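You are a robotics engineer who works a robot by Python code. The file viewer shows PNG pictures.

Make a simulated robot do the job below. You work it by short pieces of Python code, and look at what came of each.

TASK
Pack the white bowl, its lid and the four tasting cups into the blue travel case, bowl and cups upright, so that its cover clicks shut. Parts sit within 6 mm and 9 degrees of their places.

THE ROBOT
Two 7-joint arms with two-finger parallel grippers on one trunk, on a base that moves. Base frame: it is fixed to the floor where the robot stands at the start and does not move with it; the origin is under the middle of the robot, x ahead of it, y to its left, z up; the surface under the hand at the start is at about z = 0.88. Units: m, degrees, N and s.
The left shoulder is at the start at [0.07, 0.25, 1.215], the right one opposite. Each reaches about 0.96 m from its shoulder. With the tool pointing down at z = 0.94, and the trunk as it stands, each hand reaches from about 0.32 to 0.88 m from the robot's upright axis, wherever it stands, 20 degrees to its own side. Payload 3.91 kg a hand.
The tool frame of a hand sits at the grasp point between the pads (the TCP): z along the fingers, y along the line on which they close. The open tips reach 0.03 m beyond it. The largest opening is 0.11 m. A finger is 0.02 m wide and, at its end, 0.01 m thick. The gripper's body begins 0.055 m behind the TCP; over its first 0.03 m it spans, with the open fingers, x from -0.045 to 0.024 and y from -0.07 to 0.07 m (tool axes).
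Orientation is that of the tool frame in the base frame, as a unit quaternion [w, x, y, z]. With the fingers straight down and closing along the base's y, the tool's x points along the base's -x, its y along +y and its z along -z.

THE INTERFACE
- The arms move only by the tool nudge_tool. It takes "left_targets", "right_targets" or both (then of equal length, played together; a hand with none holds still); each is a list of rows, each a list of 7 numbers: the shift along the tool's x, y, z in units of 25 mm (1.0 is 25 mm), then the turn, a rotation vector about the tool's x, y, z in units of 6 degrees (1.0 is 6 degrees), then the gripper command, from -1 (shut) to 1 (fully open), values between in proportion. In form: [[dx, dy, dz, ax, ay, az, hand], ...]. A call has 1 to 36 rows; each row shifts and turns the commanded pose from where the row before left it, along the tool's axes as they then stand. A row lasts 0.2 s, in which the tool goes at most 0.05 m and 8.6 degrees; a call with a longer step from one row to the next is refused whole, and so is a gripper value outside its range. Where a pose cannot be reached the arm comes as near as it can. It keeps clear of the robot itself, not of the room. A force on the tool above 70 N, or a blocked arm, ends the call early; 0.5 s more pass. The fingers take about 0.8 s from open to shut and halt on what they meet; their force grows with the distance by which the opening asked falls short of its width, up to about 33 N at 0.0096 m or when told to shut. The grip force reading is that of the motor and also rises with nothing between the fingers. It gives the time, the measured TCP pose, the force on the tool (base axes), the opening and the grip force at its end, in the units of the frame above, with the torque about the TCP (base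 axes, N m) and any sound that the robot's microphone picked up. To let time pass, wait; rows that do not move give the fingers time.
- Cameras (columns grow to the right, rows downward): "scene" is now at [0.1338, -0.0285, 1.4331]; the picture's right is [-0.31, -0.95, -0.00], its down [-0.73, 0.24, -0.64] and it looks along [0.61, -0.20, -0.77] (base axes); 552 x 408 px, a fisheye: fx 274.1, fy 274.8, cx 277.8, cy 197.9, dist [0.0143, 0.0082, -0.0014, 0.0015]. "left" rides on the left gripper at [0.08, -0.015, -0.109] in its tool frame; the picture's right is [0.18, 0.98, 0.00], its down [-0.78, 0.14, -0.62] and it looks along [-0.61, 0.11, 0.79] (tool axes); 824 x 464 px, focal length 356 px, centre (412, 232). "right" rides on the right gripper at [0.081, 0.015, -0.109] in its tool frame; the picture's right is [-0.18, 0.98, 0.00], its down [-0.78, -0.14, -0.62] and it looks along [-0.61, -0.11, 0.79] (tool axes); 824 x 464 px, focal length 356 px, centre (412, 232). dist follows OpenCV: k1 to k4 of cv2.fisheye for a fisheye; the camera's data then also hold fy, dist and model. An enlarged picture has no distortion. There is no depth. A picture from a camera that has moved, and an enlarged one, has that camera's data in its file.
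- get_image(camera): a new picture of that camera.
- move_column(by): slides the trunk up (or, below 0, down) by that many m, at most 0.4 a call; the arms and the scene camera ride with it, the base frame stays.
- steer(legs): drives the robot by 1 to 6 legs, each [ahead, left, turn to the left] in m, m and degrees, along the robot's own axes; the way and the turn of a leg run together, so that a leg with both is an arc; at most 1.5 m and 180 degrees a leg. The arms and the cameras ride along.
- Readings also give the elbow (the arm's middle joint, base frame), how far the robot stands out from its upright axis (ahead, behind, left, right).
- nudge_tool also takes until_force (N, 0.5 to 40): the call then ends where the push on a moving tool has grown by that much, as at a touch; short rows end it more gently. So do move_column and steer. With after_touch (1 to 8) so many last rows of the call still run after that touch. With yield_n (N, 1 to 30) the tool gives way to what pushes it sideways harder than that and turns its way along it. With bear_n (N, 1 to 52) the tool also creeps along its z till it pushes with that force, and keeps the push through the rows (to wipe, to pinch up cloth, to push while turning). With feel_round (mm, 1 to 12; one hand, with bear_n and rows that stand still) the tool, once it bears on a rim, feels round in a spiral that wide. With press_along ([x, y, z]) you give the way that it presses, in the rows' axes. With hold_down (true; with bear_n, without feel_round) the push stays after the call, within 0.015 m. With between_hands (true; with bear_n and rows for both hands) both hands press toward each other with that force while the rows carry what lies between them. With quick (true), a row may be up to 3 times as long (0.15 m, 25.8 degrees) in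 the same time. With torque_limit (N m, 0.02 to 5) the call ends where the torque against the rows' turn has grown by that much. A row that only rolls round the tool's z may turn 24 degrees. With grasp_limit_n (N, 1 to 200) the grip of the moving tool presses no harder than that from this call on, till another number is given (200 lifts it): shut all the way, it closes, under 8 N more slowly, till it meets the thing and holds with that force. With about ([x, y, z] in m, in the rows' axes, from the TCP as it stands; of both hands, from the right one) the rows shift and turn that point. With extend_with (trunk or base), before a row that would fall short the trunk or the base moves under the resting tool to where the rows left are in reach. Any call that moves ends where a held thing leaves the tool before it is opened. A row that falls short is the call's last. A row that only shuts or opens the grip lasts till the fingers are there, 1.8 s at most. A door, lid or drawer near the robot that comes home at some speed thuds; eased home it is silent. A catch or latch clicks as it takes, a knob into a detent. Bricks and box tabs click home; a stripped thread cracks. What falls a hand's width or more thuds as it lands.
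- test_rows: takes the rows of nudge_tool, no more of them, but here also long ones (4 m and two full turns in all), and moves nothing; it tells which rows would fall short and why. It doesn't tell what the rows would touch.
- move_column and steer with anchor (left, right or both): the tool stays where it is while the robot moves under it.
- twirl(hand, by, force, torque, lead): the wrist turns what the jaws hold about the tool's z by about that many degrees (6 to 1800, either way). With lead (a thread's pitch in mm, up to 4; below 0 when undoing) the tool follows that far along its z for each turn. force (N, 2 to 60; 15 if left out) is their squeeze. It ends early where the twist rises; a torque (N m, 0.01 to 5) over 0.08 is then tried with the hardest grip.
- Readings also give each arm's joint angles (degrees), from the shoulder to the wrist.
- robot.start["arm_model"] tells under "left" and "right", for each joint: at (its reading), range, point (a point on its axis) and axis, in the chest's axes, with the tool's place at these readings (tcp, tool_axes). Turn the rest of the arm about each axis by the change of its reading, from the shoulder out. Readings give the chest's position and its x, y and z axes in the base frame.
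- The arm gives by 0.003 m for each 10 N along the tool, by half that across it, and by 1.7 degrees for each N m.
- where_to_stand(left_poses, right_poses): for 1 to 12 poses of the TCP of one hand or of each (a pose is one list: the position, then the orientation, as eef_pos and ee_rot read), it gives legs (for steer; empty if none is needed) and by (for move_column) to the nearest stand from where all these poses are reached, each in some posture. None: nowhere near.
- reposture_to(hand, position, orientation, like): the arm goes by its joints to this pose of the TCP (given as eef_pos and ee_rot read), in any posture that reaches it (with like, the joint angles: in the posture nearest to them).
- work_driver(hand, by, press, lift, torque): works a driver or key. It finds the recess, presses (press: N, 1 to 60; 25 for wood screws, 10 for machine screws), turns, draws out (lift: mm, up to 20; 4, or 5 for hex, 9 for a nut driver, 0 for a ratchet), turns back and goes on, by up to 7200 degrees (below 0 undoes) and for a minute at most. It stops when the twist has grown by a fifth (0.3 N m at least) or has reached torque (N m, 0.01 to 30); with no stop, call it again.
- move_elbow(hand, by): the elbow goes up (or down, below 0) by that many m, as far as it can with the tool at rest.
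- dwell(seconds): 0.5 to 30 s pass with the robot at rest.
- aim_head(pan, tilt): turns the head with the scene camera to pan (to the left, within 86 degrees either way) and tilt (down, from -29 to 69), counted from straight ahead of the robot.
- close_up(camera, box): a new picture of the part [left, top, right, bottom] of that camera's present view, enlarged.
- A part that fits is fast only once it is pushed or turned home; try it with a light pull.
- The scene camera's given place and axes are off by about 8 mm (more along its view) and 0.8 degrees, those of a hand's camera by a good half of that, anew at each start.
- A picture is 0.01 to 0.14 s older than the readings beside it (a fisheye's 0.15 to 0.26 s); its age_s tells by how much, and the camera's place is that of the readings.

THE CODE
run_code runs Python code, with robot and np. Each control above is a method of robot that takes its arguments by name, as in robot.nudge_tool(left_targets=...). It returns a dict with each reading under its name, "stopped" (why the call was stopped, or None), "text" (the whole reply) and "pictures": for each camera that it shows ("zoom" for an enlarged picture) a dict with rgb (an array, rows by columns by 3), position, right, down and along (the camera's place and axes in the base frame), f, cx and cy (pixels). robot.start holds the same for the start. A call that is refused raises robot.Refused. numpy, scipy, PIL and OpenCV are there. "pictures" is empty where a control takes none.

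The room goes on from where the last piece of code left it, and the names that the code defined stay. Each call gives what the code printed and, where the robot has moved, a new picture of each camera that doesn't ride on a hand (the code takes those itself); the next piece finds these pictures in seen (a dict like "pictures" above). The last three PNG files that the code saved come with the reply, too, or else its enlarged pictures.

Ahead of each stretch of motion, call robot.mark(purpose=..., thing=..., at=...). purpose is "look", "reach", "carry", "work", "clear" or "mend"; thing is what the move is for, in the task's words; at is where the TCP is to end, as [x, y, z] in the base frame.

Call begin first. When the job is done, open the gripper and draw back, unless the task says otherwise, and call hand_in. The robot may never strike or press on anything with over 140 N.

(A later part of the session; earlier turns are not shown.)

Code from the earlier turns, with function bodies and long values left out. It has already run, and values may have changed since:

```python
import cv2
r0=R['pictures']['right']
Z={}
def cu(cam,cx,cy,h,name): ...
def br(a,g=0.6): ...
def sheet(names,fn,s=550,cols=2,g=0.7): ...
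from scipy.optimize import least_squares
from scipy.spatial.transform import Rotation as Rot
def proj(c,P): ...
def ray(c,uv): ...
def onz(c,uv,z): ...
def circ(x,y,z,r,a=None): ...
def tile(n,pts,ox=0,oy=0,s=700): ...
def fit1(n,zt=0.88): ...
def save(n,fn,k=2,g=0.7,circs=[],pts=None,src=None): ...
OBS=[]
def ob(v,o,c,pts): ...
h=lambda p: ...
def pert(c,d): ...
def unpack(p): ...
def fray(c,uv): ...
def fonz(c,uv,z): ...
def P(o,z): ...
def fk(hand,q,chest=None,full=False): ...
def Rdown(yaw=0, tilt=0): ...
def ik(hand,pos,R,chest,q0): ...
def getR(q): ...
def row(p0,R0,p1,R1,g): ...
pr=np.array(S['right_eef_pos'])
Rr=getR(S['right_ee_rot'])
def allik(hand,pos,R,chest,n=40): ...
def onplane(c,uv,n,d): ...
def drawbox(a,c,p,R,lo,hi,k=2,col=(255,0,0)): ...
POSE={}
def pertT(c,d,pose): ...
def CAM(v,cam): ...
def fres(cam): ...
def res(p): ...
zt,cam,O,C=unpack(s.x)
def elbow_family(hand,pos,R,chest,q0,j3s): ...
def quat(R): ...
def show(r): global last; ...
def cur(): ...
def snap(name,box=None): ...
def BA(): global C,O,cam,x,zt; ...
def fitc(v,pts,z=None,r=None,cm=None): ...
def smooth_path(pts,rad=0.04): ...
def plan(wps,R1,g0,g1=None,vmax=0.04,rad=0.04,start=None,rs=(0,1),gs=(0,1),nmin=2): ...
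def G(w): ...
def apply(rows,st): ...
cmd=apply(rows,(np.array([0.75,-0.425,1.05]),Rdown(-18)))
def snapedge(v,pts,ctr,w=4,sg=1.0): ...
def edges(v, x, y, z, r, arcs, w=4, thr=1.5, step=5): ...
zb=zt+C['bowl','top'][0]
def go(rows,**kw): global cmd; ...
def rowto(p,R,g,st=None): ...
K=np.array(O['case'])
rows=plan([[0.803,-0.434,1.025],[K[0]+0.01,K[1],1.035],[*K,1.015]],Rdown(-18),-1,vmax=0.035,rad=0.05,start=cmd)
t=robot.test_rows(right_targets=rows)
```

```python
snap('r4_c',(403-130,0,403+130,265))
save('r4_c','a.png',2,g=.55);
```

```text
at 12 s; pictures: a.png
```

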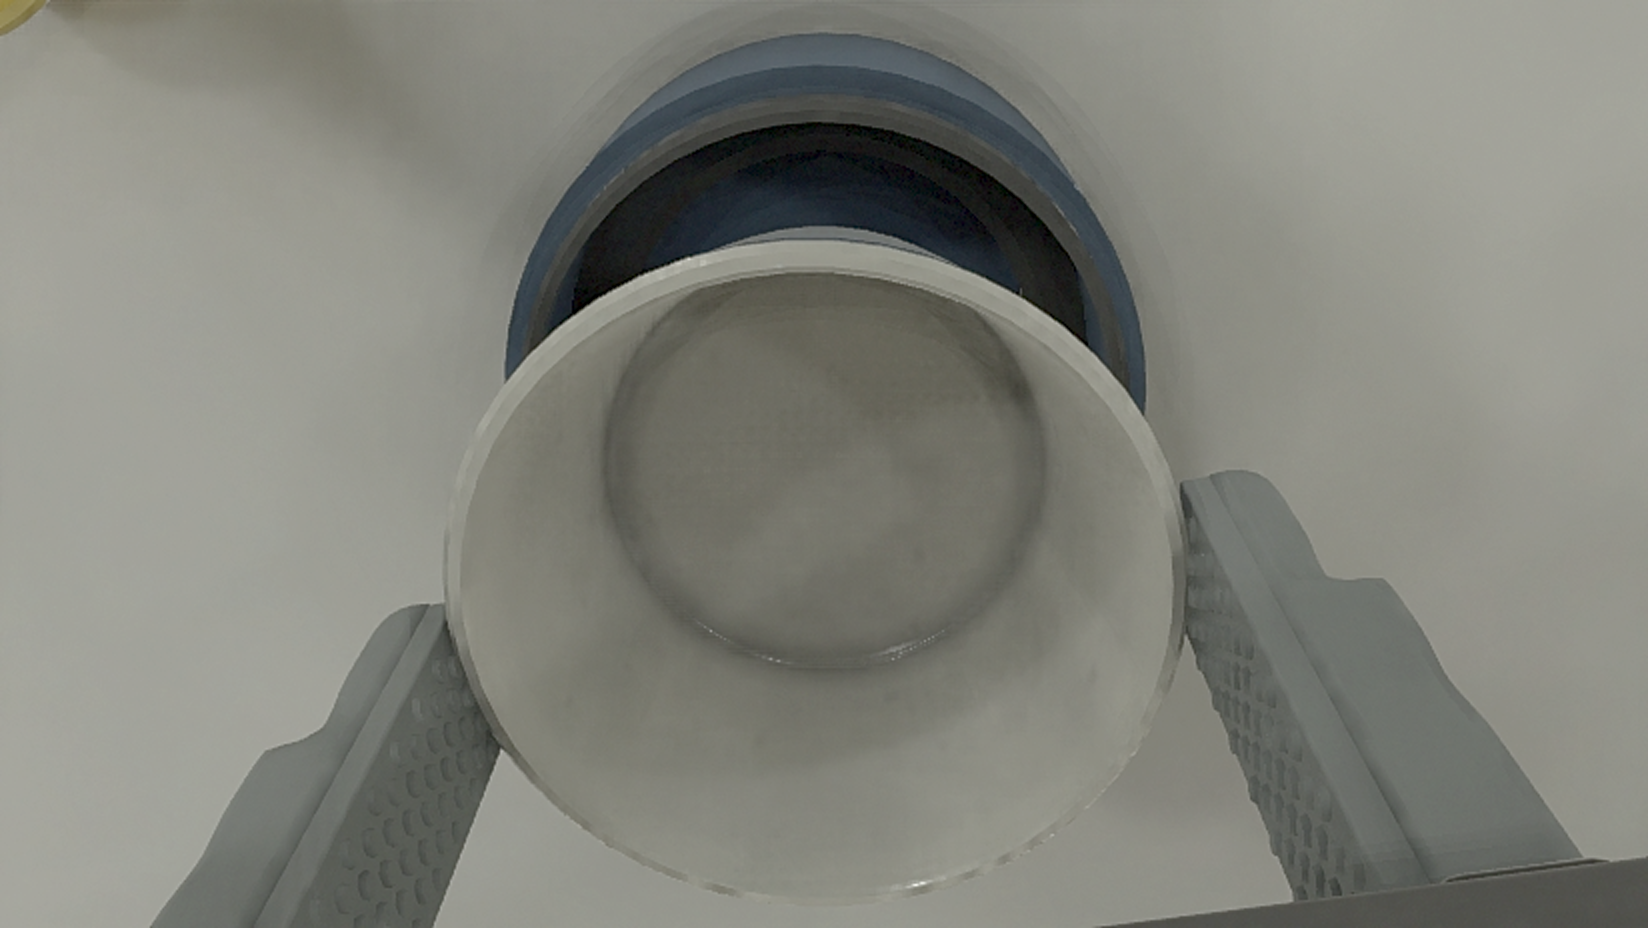

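```python
ec=h([(552,322),(575,258),(640,181),(720,139),(820,122),(920,139),(1010,193),(1075,272),(1098,340)])
eo=h([(506,370),(522,282),(570,195),(1080,196),(1128,288),(1145,390)])
eb=h([(640,108),(720,55),(825,33),(930,57),(1010,110)])
print('lipti',fitc('r4_c',ec,z=zt+C['case','lipti'][0]))
print('shoulder',fitc('r4_c',eo,z=zt+0.038))
print('bot',fitc('r4_c',eb,z=zt+0.001))
ebw=h([(443,570),(462,460),(530,353),(620,288),(1040,310),(1130,400),(1175,490),(1187,580),(1160,700),(1075,820),(930,892),(690,886),(560,815),(480,710)])
f,sd=fitc('r4_c',ebw,r=0.0444); p,R=cur(); print('bowl',f,sd,'in tool',R.T@(f-p)*1000)
```

```text
lipti (array([ 0.562 , -0.4904,  0.0461]), np.float64(0.00019458850254486538))
shoulder (array([ 0.5641, -0.4912,  0.0537]), np.float64(0.00010433975775548066))
bot (array([ 0.5613, -0.4902,  0.0513]), np.float64(6.185091018355063e-05))
bowl [ 0.5606 -0.4893  0.9928] 0.0002109239635888411 in tool [ 1.4597  1.1679 21.9504]
at 12 s; pictures: none, as the robot has not moved
```

```python
T=cmd[0][:2]+np.array([0.0017,-0.001])
rows=plan([[*T,0.995],[*T,0.966]],Rdown(-18),-1,vmax=0.015,rad=0.01,start=cmd)
r=go(rows)
snap('r5_c',(403-130,0,403+130,265)); save('r5_c','a.png',2,g=.55);
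```

```text
{'stopped': None, 'clock': 13.0, 'right_eef_pos': [0.565, -0.4906, 0.9648], 'right_ee_rot': [-0.002, 0.158, 0.988, 0.0], 'right_contact_force': [1.1, -0.7, -0.7], 'right_moment': [0.0, -0.01, -0.02], 'right_opening': 0.088, 'right_gripper_force': 13.1, 'right_joint angles': [80.6, 71.2, -86.2, 95.4, -93.5, 85.2, -137.7], 'robot x, y, heading': [0.0016, -0.0009, -0.2], 'chest position': [0.0048, -0.0013, 1.2129]}
["right joints allow a turn about the tool's z of: [310.0, -30.0]"]
cmd [ 0.5644 -0.4914  0.966 ] meas-cmd mm [ 0.6203  0.8412 -1.2   ] [ 0.04  0.23 -0.17]
at 13 s; pictures: scene, a.png
```

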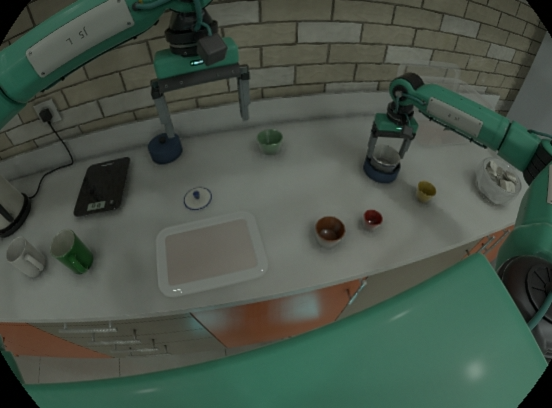

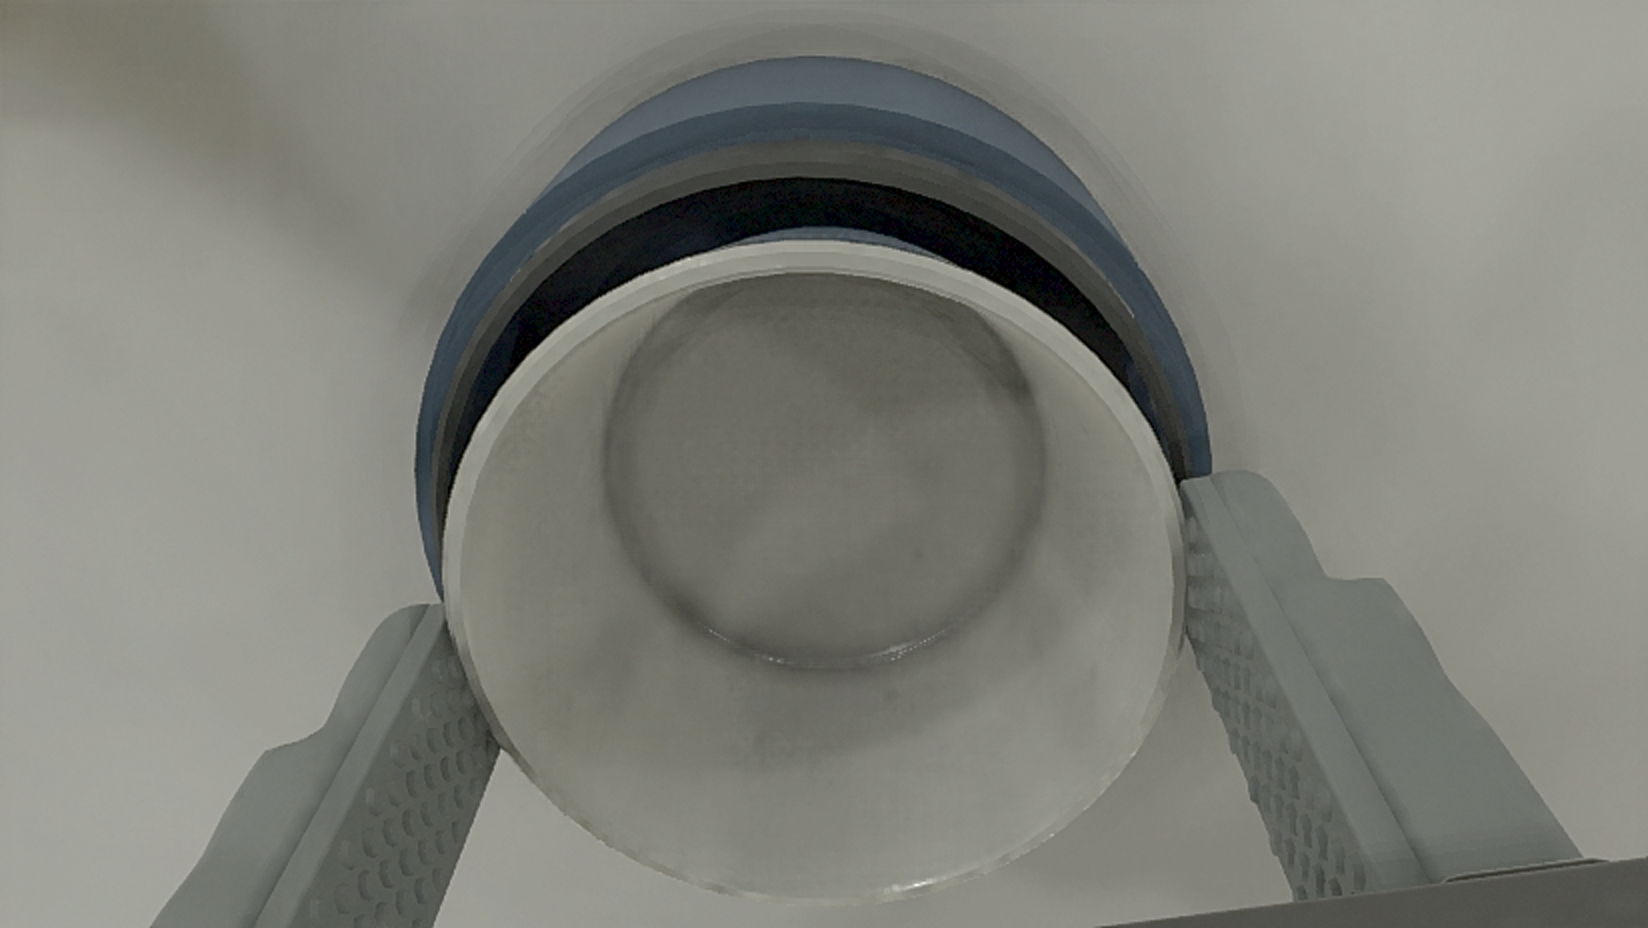

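```python
ec5=h([(447,487),(478,385),(550,282),(680,201),(815,177),(950,204),(1070,284),(1140,375),(1172,460)])
eo5=h([(415,470),(430,365),(480,265),(530,207),(1140,275),(1185,360),(1210,460),(428,560)])
eb5=h([(570,172),(680,87),(815,56),(950,87),(1070,180)])
print('lipti',fitc('r5_c',ec5,z=zt+C['case','lipti'][0]))
print('shoulder',fitc('r5_c',eo5,z=zt+0.039))
print('bot',fitc('r5_c',eb5,z=zt+0.001))
f,sd=fitc('r5_c',ebw,r=0.0444); p,R=cur(); print('bowl',f,sd)
```

```text
lipti (array([ 0.5638, -0.4915,  0.0479]), np.float64(0.00023531694440129142))
shoulder (array([ 0.5627, -0.4912,  0.0532]), np.float64(0.00012951035101628396))
bot (array([ 0.5603, -0.4896,  0.0503]), np.float64(5.69613206138994e-05))
bowl [ 0.5628 -0.4901  0.9438] 0.00021162767707740094
at 13 s; pictures: none, as the robot has not moved
```

```python
rows=[rowto(cmd[0]+[0,-0.0008,-0.003],Rdown(-18),-1)]+[[0,0,0.08,0,0,0,-1]]*4
r=go(rows,until_force=3)
```

```text
{'stopped': "stopped in row 5 (right hand): the force on the tool changed by as much as was asked; the commanded pose now lies on the row's line, as far along as the tool got", 'clock': 14.7, 'right_eef_pos': [0.5667, -0.492, 0.9579], 'right_ee_rot': [-0.002, 0.158, 0.988, 0.001], 'right_contact_force': [0.3, 0.8, -1.4], 'right_moment': [-0.01, 0.0, -0.03], 'right_opening': 0.088, 'right_gripper_force': 12.9, 'right_joint angles': [79.9, 71.0, -86.4, 94.9, -93.8, 84.3, -137.9], 'robot x, y, heading': [0.0016, -0.0009, -0.2], 'chest position': [0.0047, -0.0013, 1.2129]}
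["right joints allow a turn about the tool's z of: [310.0, -30.0]", "stopped in row 5 (right hand): the force on the tool changed by as much as was asked; the commanded pose now lies on the row's line, as far along as the tool got"]
cmd [ 0.5644 -0.4922  0.955 ] meas-cmd mm [2.3203 0.2412 2.9   ] [ 0.15  0.21 -0.17]
at 15 s; pictures: scene
```

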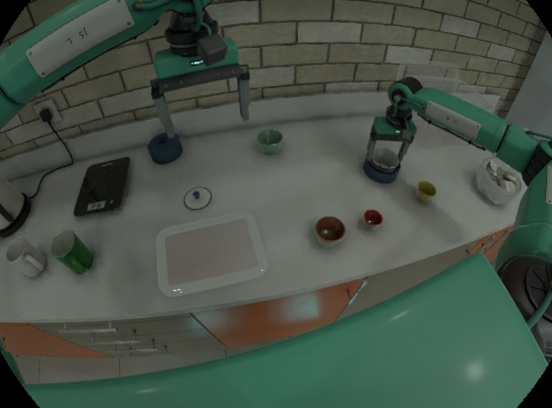

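```python
snap('r6_c',(403-130,0,403+130,265)); save('r6_c','a.png',2,g=.55);
cu('scene',383,164,23,'s6'); save('s6','b.png',2,g=.55);
```

```text
at 15 s; pictures: a.png, b.png
```

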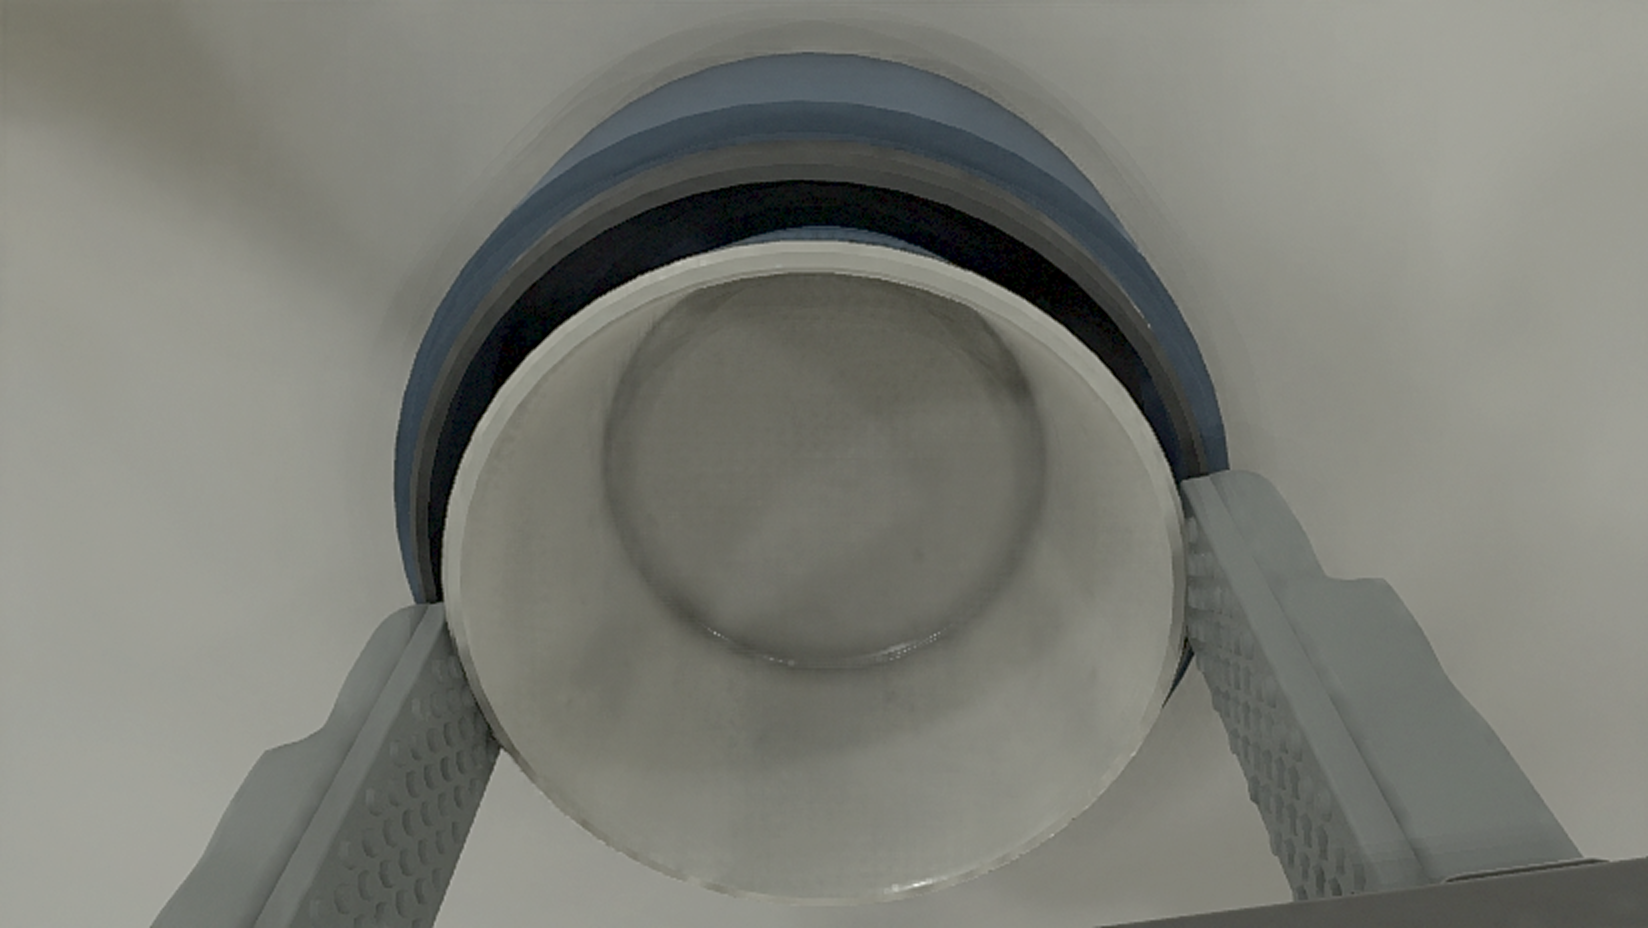

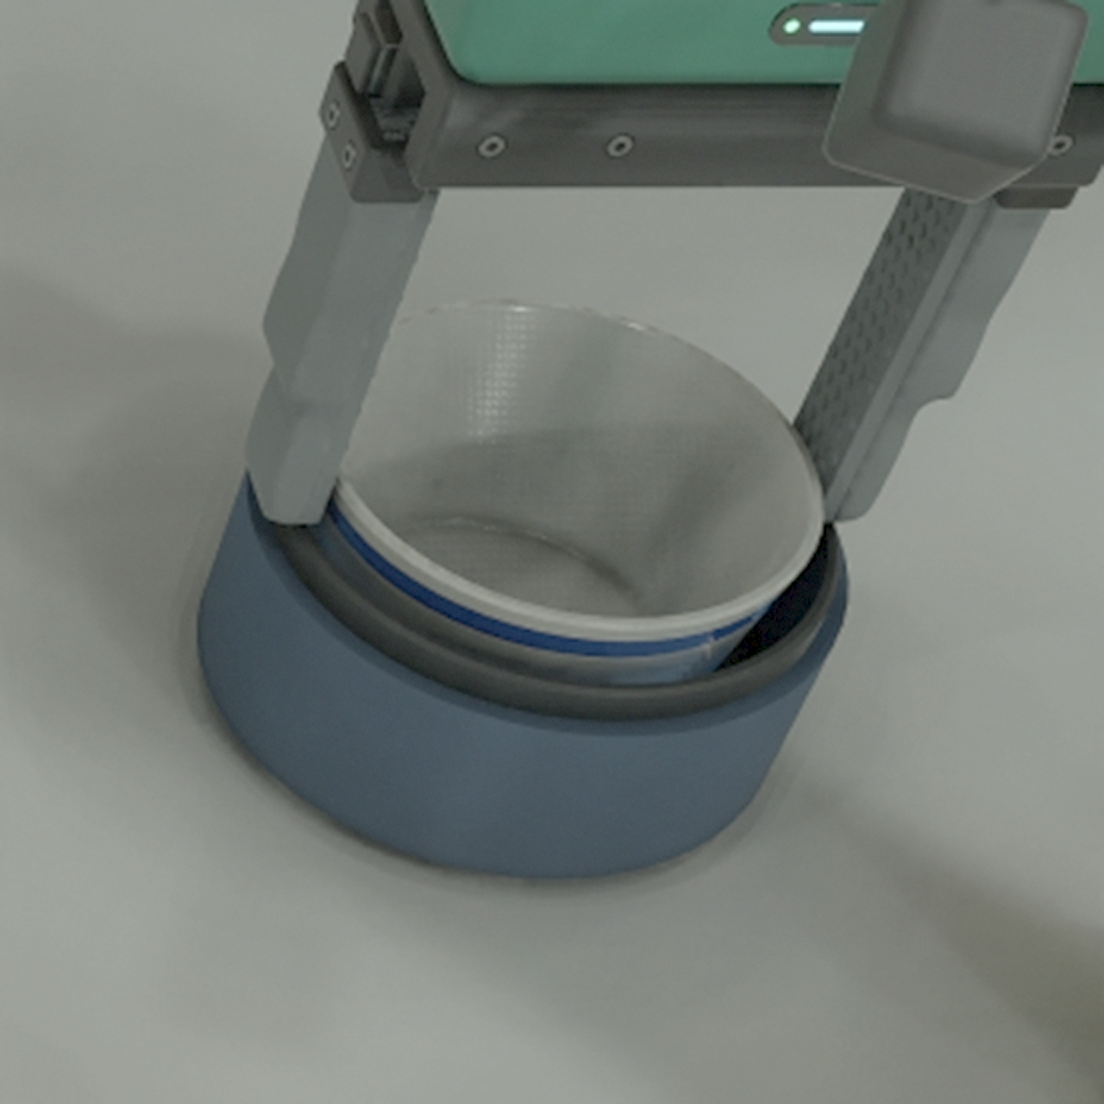

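```python
cmd=(np.array([cmd[0][0],cmd[0][1],0.9579]),cmd[1])
robot.mark(purpose='clear',thing='white bowl',at=[0.564,-0.492,1.0])
r=go([rowto(cmd[0]+[-0.001,0,-0.0005],Rdown(-18),-1),[0,0,0,0,0,0,G(0.098)]])
Gc=np.array(O['green'])
robot.mark(purpose='reach',thing='green tasting cup',at=[float(Gc[0]),float(Gc[1]),0.953])
rows=plan([[*cmd[0][:2],1.01],[*Gc,1.01],[*Gc,0.962]],Rdown(-18),G(0.098),vmax=0.042,rad=0.035,start=cmd)
t=robot.test_rows(right_targets=rows); print(len(rows),t['text'])
r=go(rows)
snap('r7_c',(403-130,0,403+130,265)); save('r7_c','a.png',2,g=.7,src=CAM('r7_c',cam),circs=[(*O['green'],zt+C['green','top'][0],C['green','top'][1])]);
```

```text
{'stopped': None, 'clock': 15.4, 'right_eef_pos': [0.563, -0.4921, 0.9562], 'right_ee_rot': [-0.002, 0.158, 0.988, 0.001], 'right_contact_force': [0.2, 0.5, 0.4], 'right_moment': [0.03, -0.02, 0.0], 'right_opening': 0.0982, 'right_gripper_force': 0.0, 'right_joint angles': [79.7, 71.2, -86.3, 95.1, -93.8, 84.2, -137.9], 'robot x, y, heading': [0.0016, -0.0009, -0.2], 'chest position': [0.0045, -0.0012, 1.2129]}
["right joints allow a turn about the tool's z of: [310.0, -30.0]"]
cmd [ 0.5634 -0.4922  0.9574] meas-cmd mm [-0.3797  0.1412 -1.2   ] [ 0.15  0.21 -0.17]
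13 every row is in reach
{'stopped': None, 'clock': 18.4, 'right_eef_pos': [0.7532, -0.2065, 0.9627], 'right_ee_rot': [-0.002, 0.158, 0.988, 0.0], 'right_contact_force': [-0.1, -0.4, -0.1], 'right_moment': [-0.01, 0.01, -0.01], 'right_opening': 0.0982, 'right_gripper_force': 0.1, 'right_joint angles': [83.2, 25.6, -85.9, 61.5, -95.9, 88.0, -126.1], 'robot x, y, heading': [0.0016, -0.0009, -0.2], 'chest position': [0.0056, -0.0012, 1.2128]}
["right joints allow a turn about the tool's z of: [300.0, -40.0]"]
cmd [ 0.7542 -0.2052  0.962 ] meas-cmd mm [-0.9604 -1.26    0.7   ] [ 0.04  0.23 -0.17]
at 18 s; pictures: scene, a.png
```

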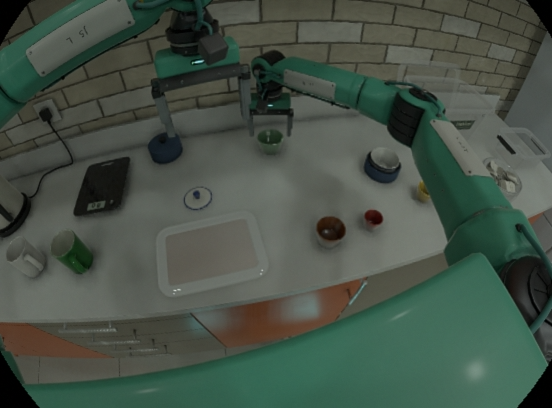

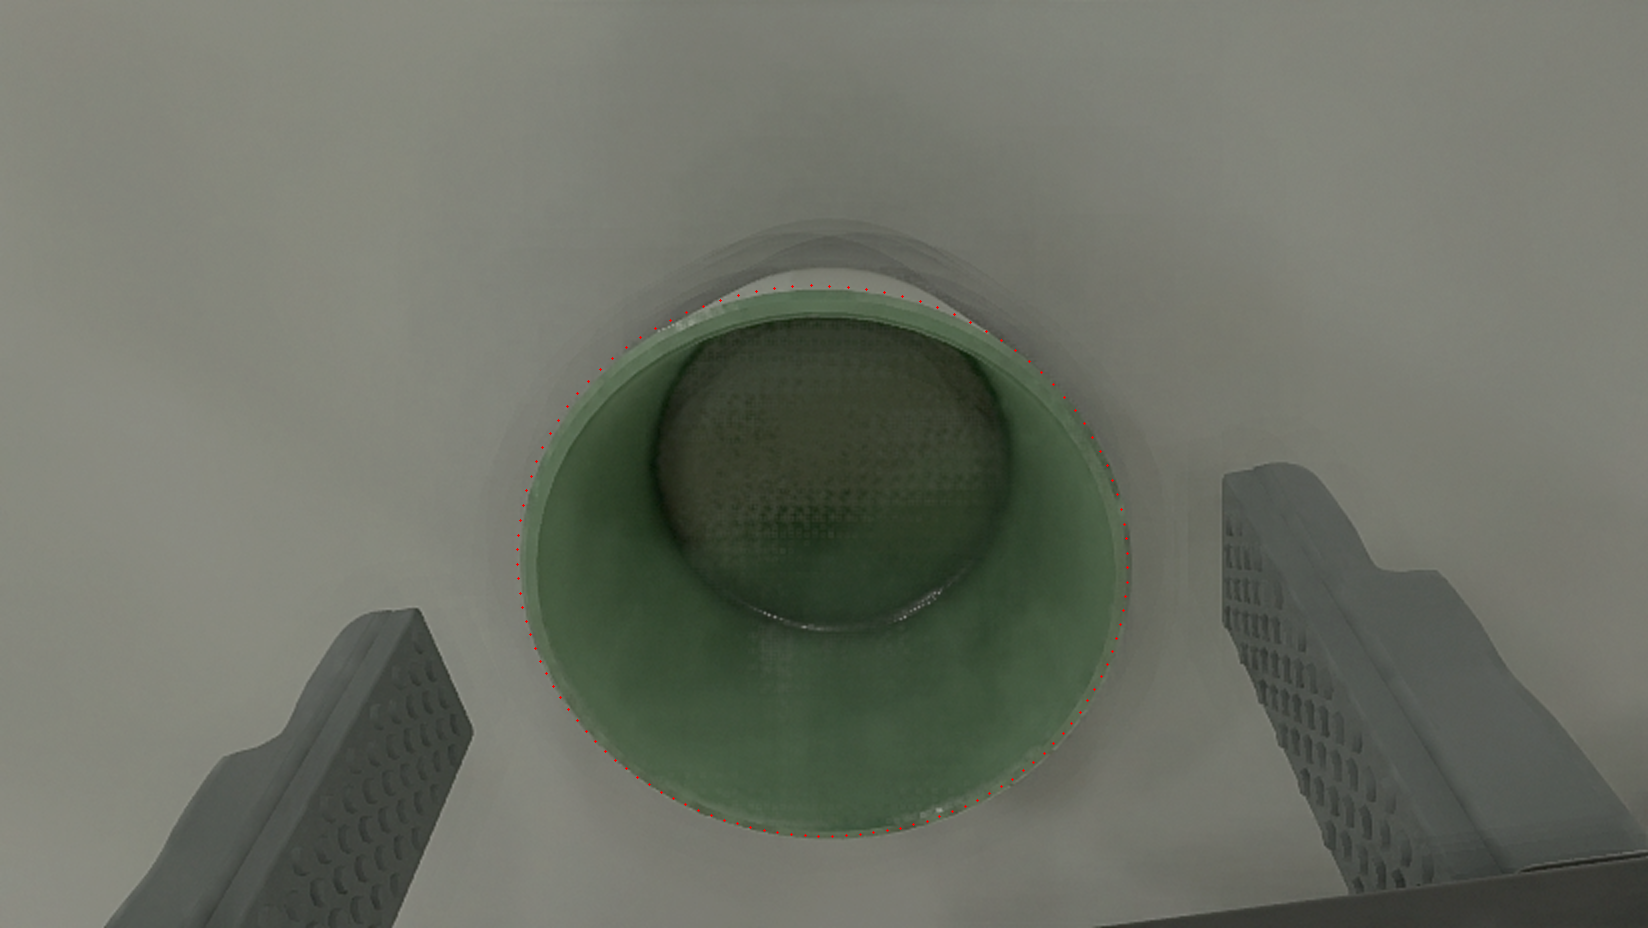

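```python
e=h([(520,565),(540,468),(600,372),(700,311),(825,290),(950,315),(1045,375),(1110,465),(1131,565),(1105,685),(1030,772),(940,820),(825,839),(710,817),(610,755),(545,668)])
zg=zt+C['green','top'][0]; f,sd=fitc('r7_c',e,z=zg); print(zg,f,sd)
off=cur()[0]-cmd[0]
tgt=np.array([f[0],f[1],zg+0.0255])-off*[.5,.5,.5]
rows=[rowto((cmd[0]+tgt)/2,Rdown(-18),G(0.094)),rowto(tgt,Rdown(-18),G(0.088),st=((cmd[0]+tgt)/2,Rdown(-18))),[0,0,0,0,0,0,-1]]
r=go(rows)
snap('r8_c',(403-130,0,403+130,265)); save('r8_c','a.png',2,g=.7);
```

```text
0.926633779606595 [ 0.7549 -0.205   0.0393] 0.00014359762319963526
{'stopped': None, 'clock': 20.2, 'right_eef_pos': [0.7537, -0.2055, 0.9526], 'right_ee_rot': [-0.002, 0.158, 0.988, 0.001], 'right_contact_force': [0.2, -0.7, 0.0], 'right_moment': [0.01, 0.0, 0.0], 'right_opening': 0.078, 'right_gripper_force': 12.6, 'right_joint angles': [82.4, 25.3, -86.1, 60.9, -96.3, 87.1, -126.3], 'robot x, y, heading': [0.0016, -0.0009, -0.2], 'chest position': [0.0056, -0.0011, 1.2127]}
["right joints allow a turn about the tool's z of: [300.0, -40.0]"]
cmd [ 0.7553 -0.2044  0.9518] meas-cmd mm [-1.6406 -1.098   0.8162] [ 0.15  0.21 -0.17]
at 20 s; pictures: scene, a.png
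```

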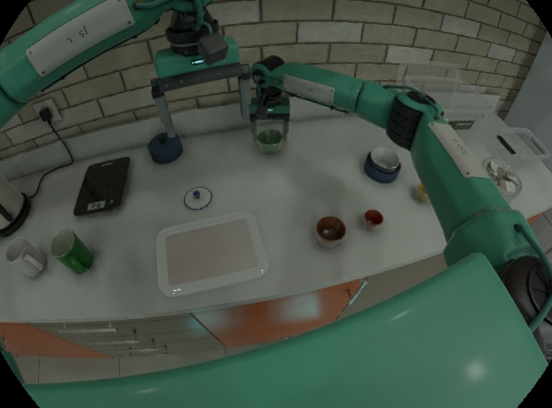

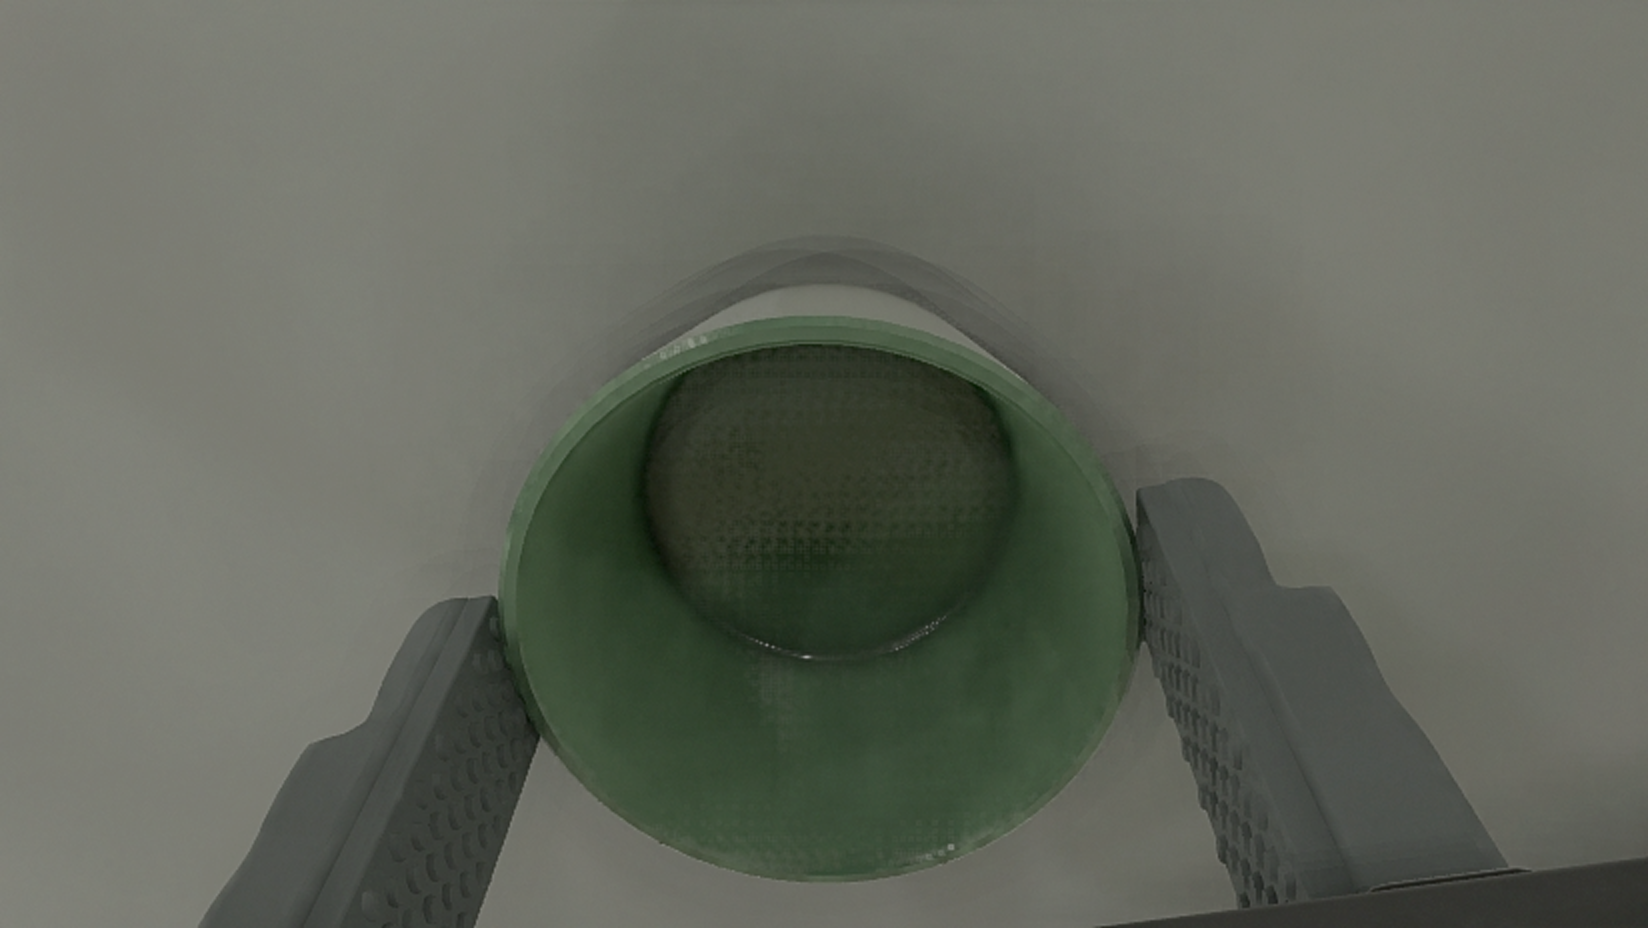

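```python
def inhand(v,e,r):
    f,sd=fitc(v,e,r=r); p,R=POSE[v]; t=R.T@(f-p); print('held rim',f,'sd',round(sd*1000,2),'tool mm',t*1000); return t
eg=h([(499,600),(520,490),(590,400),(700,337),(825,316),(950,342),(1050,402),(1118,490),(1143,600),(1112,715),(1040,803),(945,860),(825,883),(705,862),(600,800),(530,710)])
tg=inhand('r8_c',eg,0.0393)
Bc=np.array([0.5620,-0.4914])
T=Bc-(Rdown(-18)@tg)[:2]; print(T)
if tg[2]<0.027:
    robot.mark(purpose='carry',thing='green tasting cup',at=[float(T[0]),float(T[1]),0.964])
    rows=plan([[*cmd[0][:2],1.035],[*T,1.04],[*T,0.99]],Rdown(-18),-1,vmax=0.036,rad=0.035,start=cmd)
    t=robot.test_rows(right_targets=rows); print(len(rows),t['text'])
    r=go(rows)
    snap('r9_c',(403-130,0,403+130,265)); save('r9_c','a.png',2,g=.6);
```

```text
held rim [ 0.7564 -0.2057  0.9269] sd 0.25 tool mm [-2.7147  0.6514 25.6618]
[ 0.5592 -0.4912]
15 every row is in reach
{'stopped': None, 'clock': 23.7, 'right_eef_pos': [0.5595, -0.4909, 0.9909], 'right_ee_rot': [-0.001, 0.158, 0.988, 0.001], 'right_contact_force': [0.5, -0.1, -0.6], 'right_moment': [0.03, -0.02, 0.01], 'right_opening': 0.078, 'right_gripper_force': 12.7, 'right_joint angles': [81.1, 72.1, -83.8, 96.5, -93.0, 87.9, -137.6], 'robot x, y, heading': [0.0016, -0.0009, -0.2], 'chest position': [0.0047, -0.0013, 1.2169]}
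["right joints allow a turn about the tool's z of: [310.0, -30.0]"]
cmd [ 0.5592 -0.4912  0.99  ] meas-cmd mm [0.2831 0.2806 0.9   ] [ 0.13  0.1  -0.17]
at 24 s; pictures: scene, a.png
```

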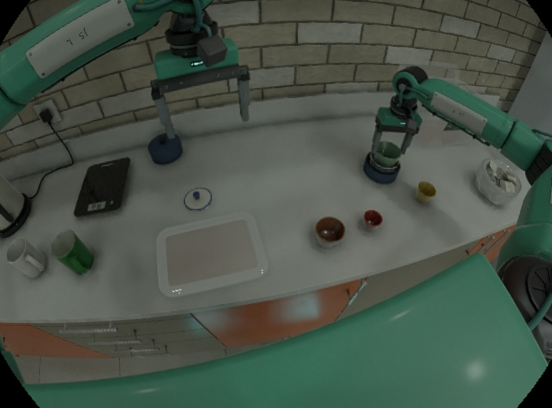

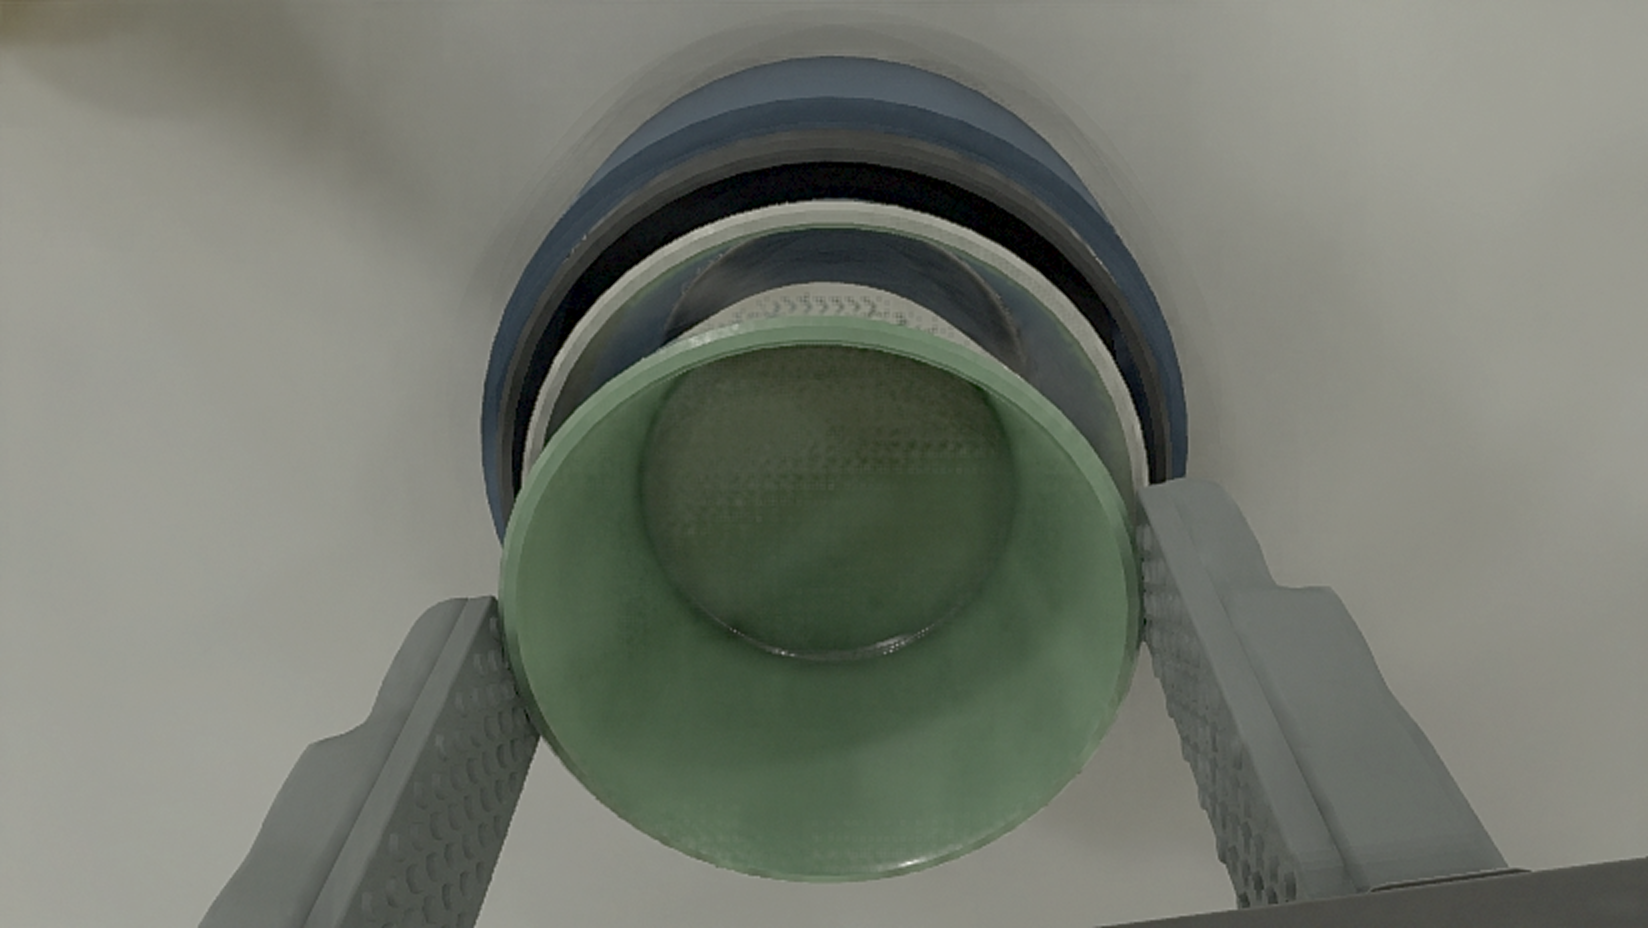

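```python
def fitxy(v,pts,z,r):
    a=onz(CAM(v,cam),pts,z)
    s=least_squares(lambda p:np.hypot(a[:,0]-p[0],a[:,1]-p[1])-r,[0.563,-0.491] if np.hypot(a[:,0].mean()-.563,a[:,1].mean()+.491)<.06 else a[:,:2].mean(0)); return s.x,round(np.std(s.fun)*1000,2)
def snapto(v,pts,w=2.5):
    pts=np.array(pts); c=cv2.fitEllipse(pts.astype(np.float32))[0]
    n=pts-np.array(c); n/=np.linalg.norm(n,axis=1)[:,None]
    e=snapedge(v,pts,n,w,0.7); return np.where(e[:,2:]>1,e[:,:2],pts)
eb9=snapto('r9_c',h([(522,470),(540,390),(590,310),(660,245),(750,208),(835,199),(920,212),(1010,254),(1085,323),(1132,400),(1150,480)]))
print('bowl',fitxy('r9_c',eb9,0.933,0.0443),fitc('r9_c',eb9,z=0.933),fitc('r9_c',eb9,r=0.0443))
eo9=snapto('r9_c',h([(500,540),(481,430),(495,335),(545,240),(1125,240),(1170,335),(1188,440)]))
print('case',fitxy('r9_c',eo9,zt+0.039,0.0532),fitc('r9_c',eo9,z=zt+0.039))
ec9=snapto('r9_c',h([(570,300),(630,232),(720,180),(835,161),(950,184),(1040,240),(1100,310)]))
print('lip',fitxy('r9_c',ec9,zt+0.045,0.0473))
inhand('r9_c',eg,0.0393)
```

```text
bowl (array([ 0.5622, -0.4917]), np.float64(0.12)) (array([ 0.5626, -0.4919,  0.0446]), np.float64(4.856171535507041e-05)) (array([ 0.5621, -0.4916,  0.9341]), np.float64(4.823000050416203e-05))
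case (array([ 0.5621, -0.4919]), np.float64(0.08)) (array([ 0.5618, -0.4918,  0.0531]), np.float64(4.231276763231209e-05))
lip (array([ 0.5624, -0.4924]), np.float64(0.4))
held rim [ 0.5612 -0.4928  0.9637] sd 0.26 tool mm [-2.2427 -1.3469 27.2145]
at 24 s; pictures: none, as the robot has not moved
```

```python
MP=Rr.T@(r0['position']-pr); MR=Rr.T@np.stack([r0['right'],r0['down'],r0['along']],1)
def toolof(c):
    U,_,V=np.linalg.svd(np.stack([c['right'],c['down'],c['along']],1)@MR.T); R=U@V
    return c['position']-R@MP,R
for n in ('r1_bowl','r2_bowl','r4_c','r5_c','r6_c','r7_c','r8_c','r9_c'):
    print(n,(toolof(Z[n])[0]-POSE[n][0])*1000); POSE[n]=toolof(Z[n])
inhand('r8_c',eg,0.0393); inhand('r9_c',eg,0.0393); print('tool now',POSE['r9_c'][0],'cmd',cmd[0])
def snap(name,box=None):
    if box is None: Z[name]=robot.get_image(camera='right')['pictures']['right']
    else: Z[name]=robot.close_up(camera='right',box=[int(v) for v in box])['pictures']['zoom']
    POSE[name]=toolof(Z[name]); return Z[name]
BOX=(403-130,0,403+130,265)
def lower(dxy,dz,slow=0.006,F=2.0,g=-1):
    global cmd
    p=cmd[0]; R=cmd[1]; n=max(2,int(np.ceil((dz-slow/2)/0.005)))
    W=[p+np.r_[np.array(dxy)*min(1,(i+1)/2),-(dz-slow/2)*(i+1)/n] for i in range(n)]
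    m=int(np.ceil(slow/0.0015)); W+=[W[-1]-[0,0,slow*(i+1)/m] for i in range(m)]
    rows=[]; 
    for w in W: rows.append(rowto(w,R,g,st=(p,R))); p=w
    r=go(rows,until_force=F)
    if r['stopped']: cmd=(np.array([cmd[0][0],cmd[0][1],r['right_eef_pos'][2]]),R)
    return r
r=lower([0.0008,0.0008],0.026)
snap('r10_c',BOX); print(POSE['r10_c'][0]); save('r10_c','a.png',2,g=.6);
```

```text
r1_bowl [ 0.1332 -0.5264 -0.7034]
r2_bowl [ 1.5441 -1.1657 -1.5731]
r4_c [0.2253 0.9246 0.5801]
r5_c [-0.8836 -0.1859  1.4843]
r6_c [-1.2805 -0.8671 -1.2573]
r7_c [ 0.1645  1.1624 -1.2027]
r8_c [ 1.3361  0.0467 -0.285 ]
r9_c [ 0.3259 -1.6623 -1.8526]
held rim [ 0.7564 -0.2057  0.9269] sd 0.25 tool mm [-1.4245  0.0918 25.3637]
held rim [ 0.5612 -0.4928  0.9637] sd 0.26 tool mm [-1.4191  0.0751 25.3603]
tool now [ 0.5598 -0.4926  0.989 ] cmd [ 0.5592 -0.4912  0.99  ]
{'stopped': "stopped in row 7 (right hand): the force on the tool changed by as much as was asked; the commanded pose now lies on the row's line, as far along as the tool got", 'clock': 25.6, 'right_eef_pos': [0.5593, -0.4907, 0.9665], 'right_ee_rot': [-0.002, 0.158, 0.988, 0.001], 'right_contact_force': [0.6, -0.1, -0.6], 'right_moment': [0.01, -0.01, 0.01], 'right_opening': 0.078, 'right_gripper_force': 12.2, 'right_joint angles': [78.9, 71.6, -84.4, 96.1, -94.0, 85.4, -137.4], 'robot x, y, heading': [0.0016, -0.0009, -0.2], 'chest position': [0.005, -0.0014, 1.2168]}
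["right joints allow a turn about the tool's z of: [310.0, -30.0]", "stopped in row 7 (right hand): the force on the tool changed by as much as was asked; the commanded pose now lies on the row's line, as far along as the tool got"]
cmd [ 0.56   -0.4904  0.961 ] meas-cmd mm [-0.7169 -0.3194  5.5   ] [ 0.15  0.21 -0.17]
[ 0.5619 -0.4907  0.9671]
at 26 s; pictures: scene, a.png
```

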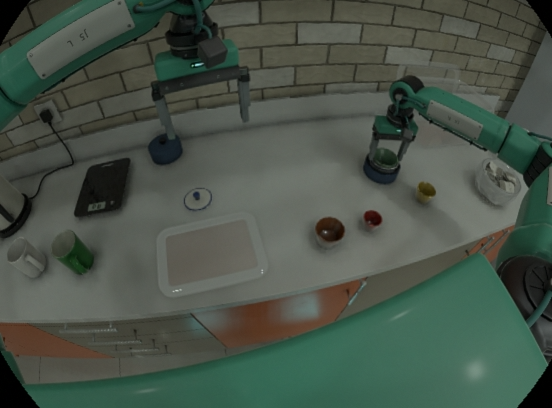

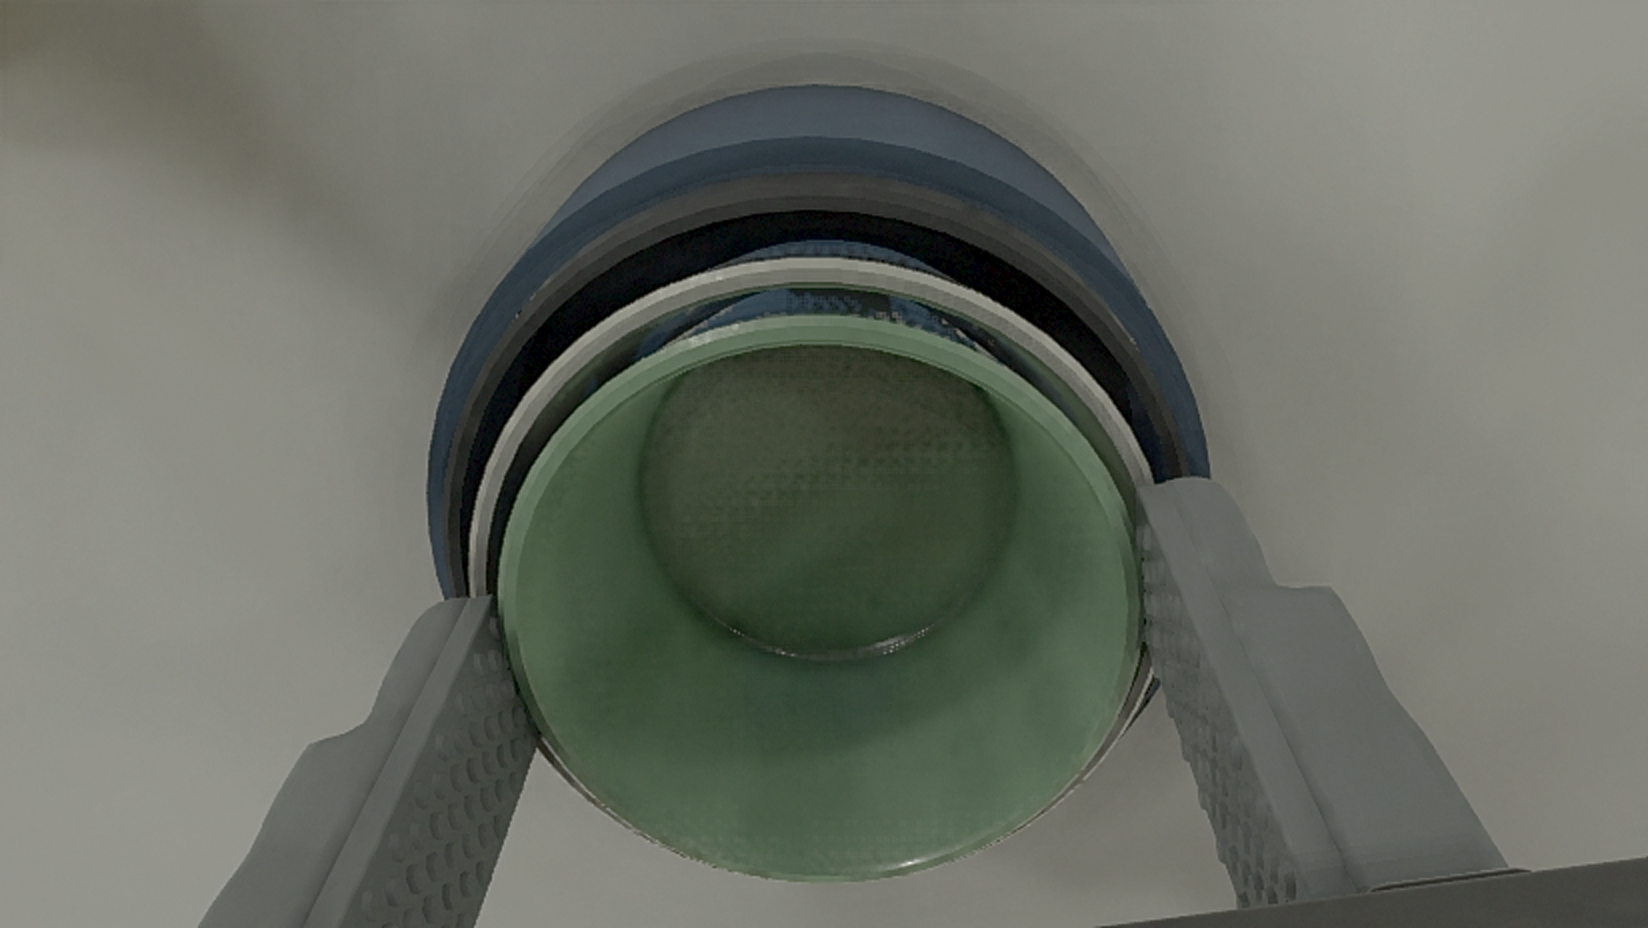

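```python
eb10=snapto('r10_c',h([(469,580),(482,480),(540,378),(620,312),(720,270),(820,257),(920,272),(1010,313),(1090,382),(1145,465),(545,756),(585,795),(1150,690),(1110,752)]),2)
tb=inhand('r10_c',eb10,0.0443); tg=inhand('r10_c',snapto('r10_c',eg,2),0.0393)
cu('scene',383,162,23,'s10'); save('s10','b.png',2,g=.55);
```

```text
held rim [ 0.564  -0.4915  0.9353] sd 0.17 tool mm [-2.31   -0.3096 31.8514]
held rim [ 0.563  -0.4908  0.9422] sd 0.23 tool mm [-1.2057  0.1294 24.9578]
at 26 s; pictures: b.png
```

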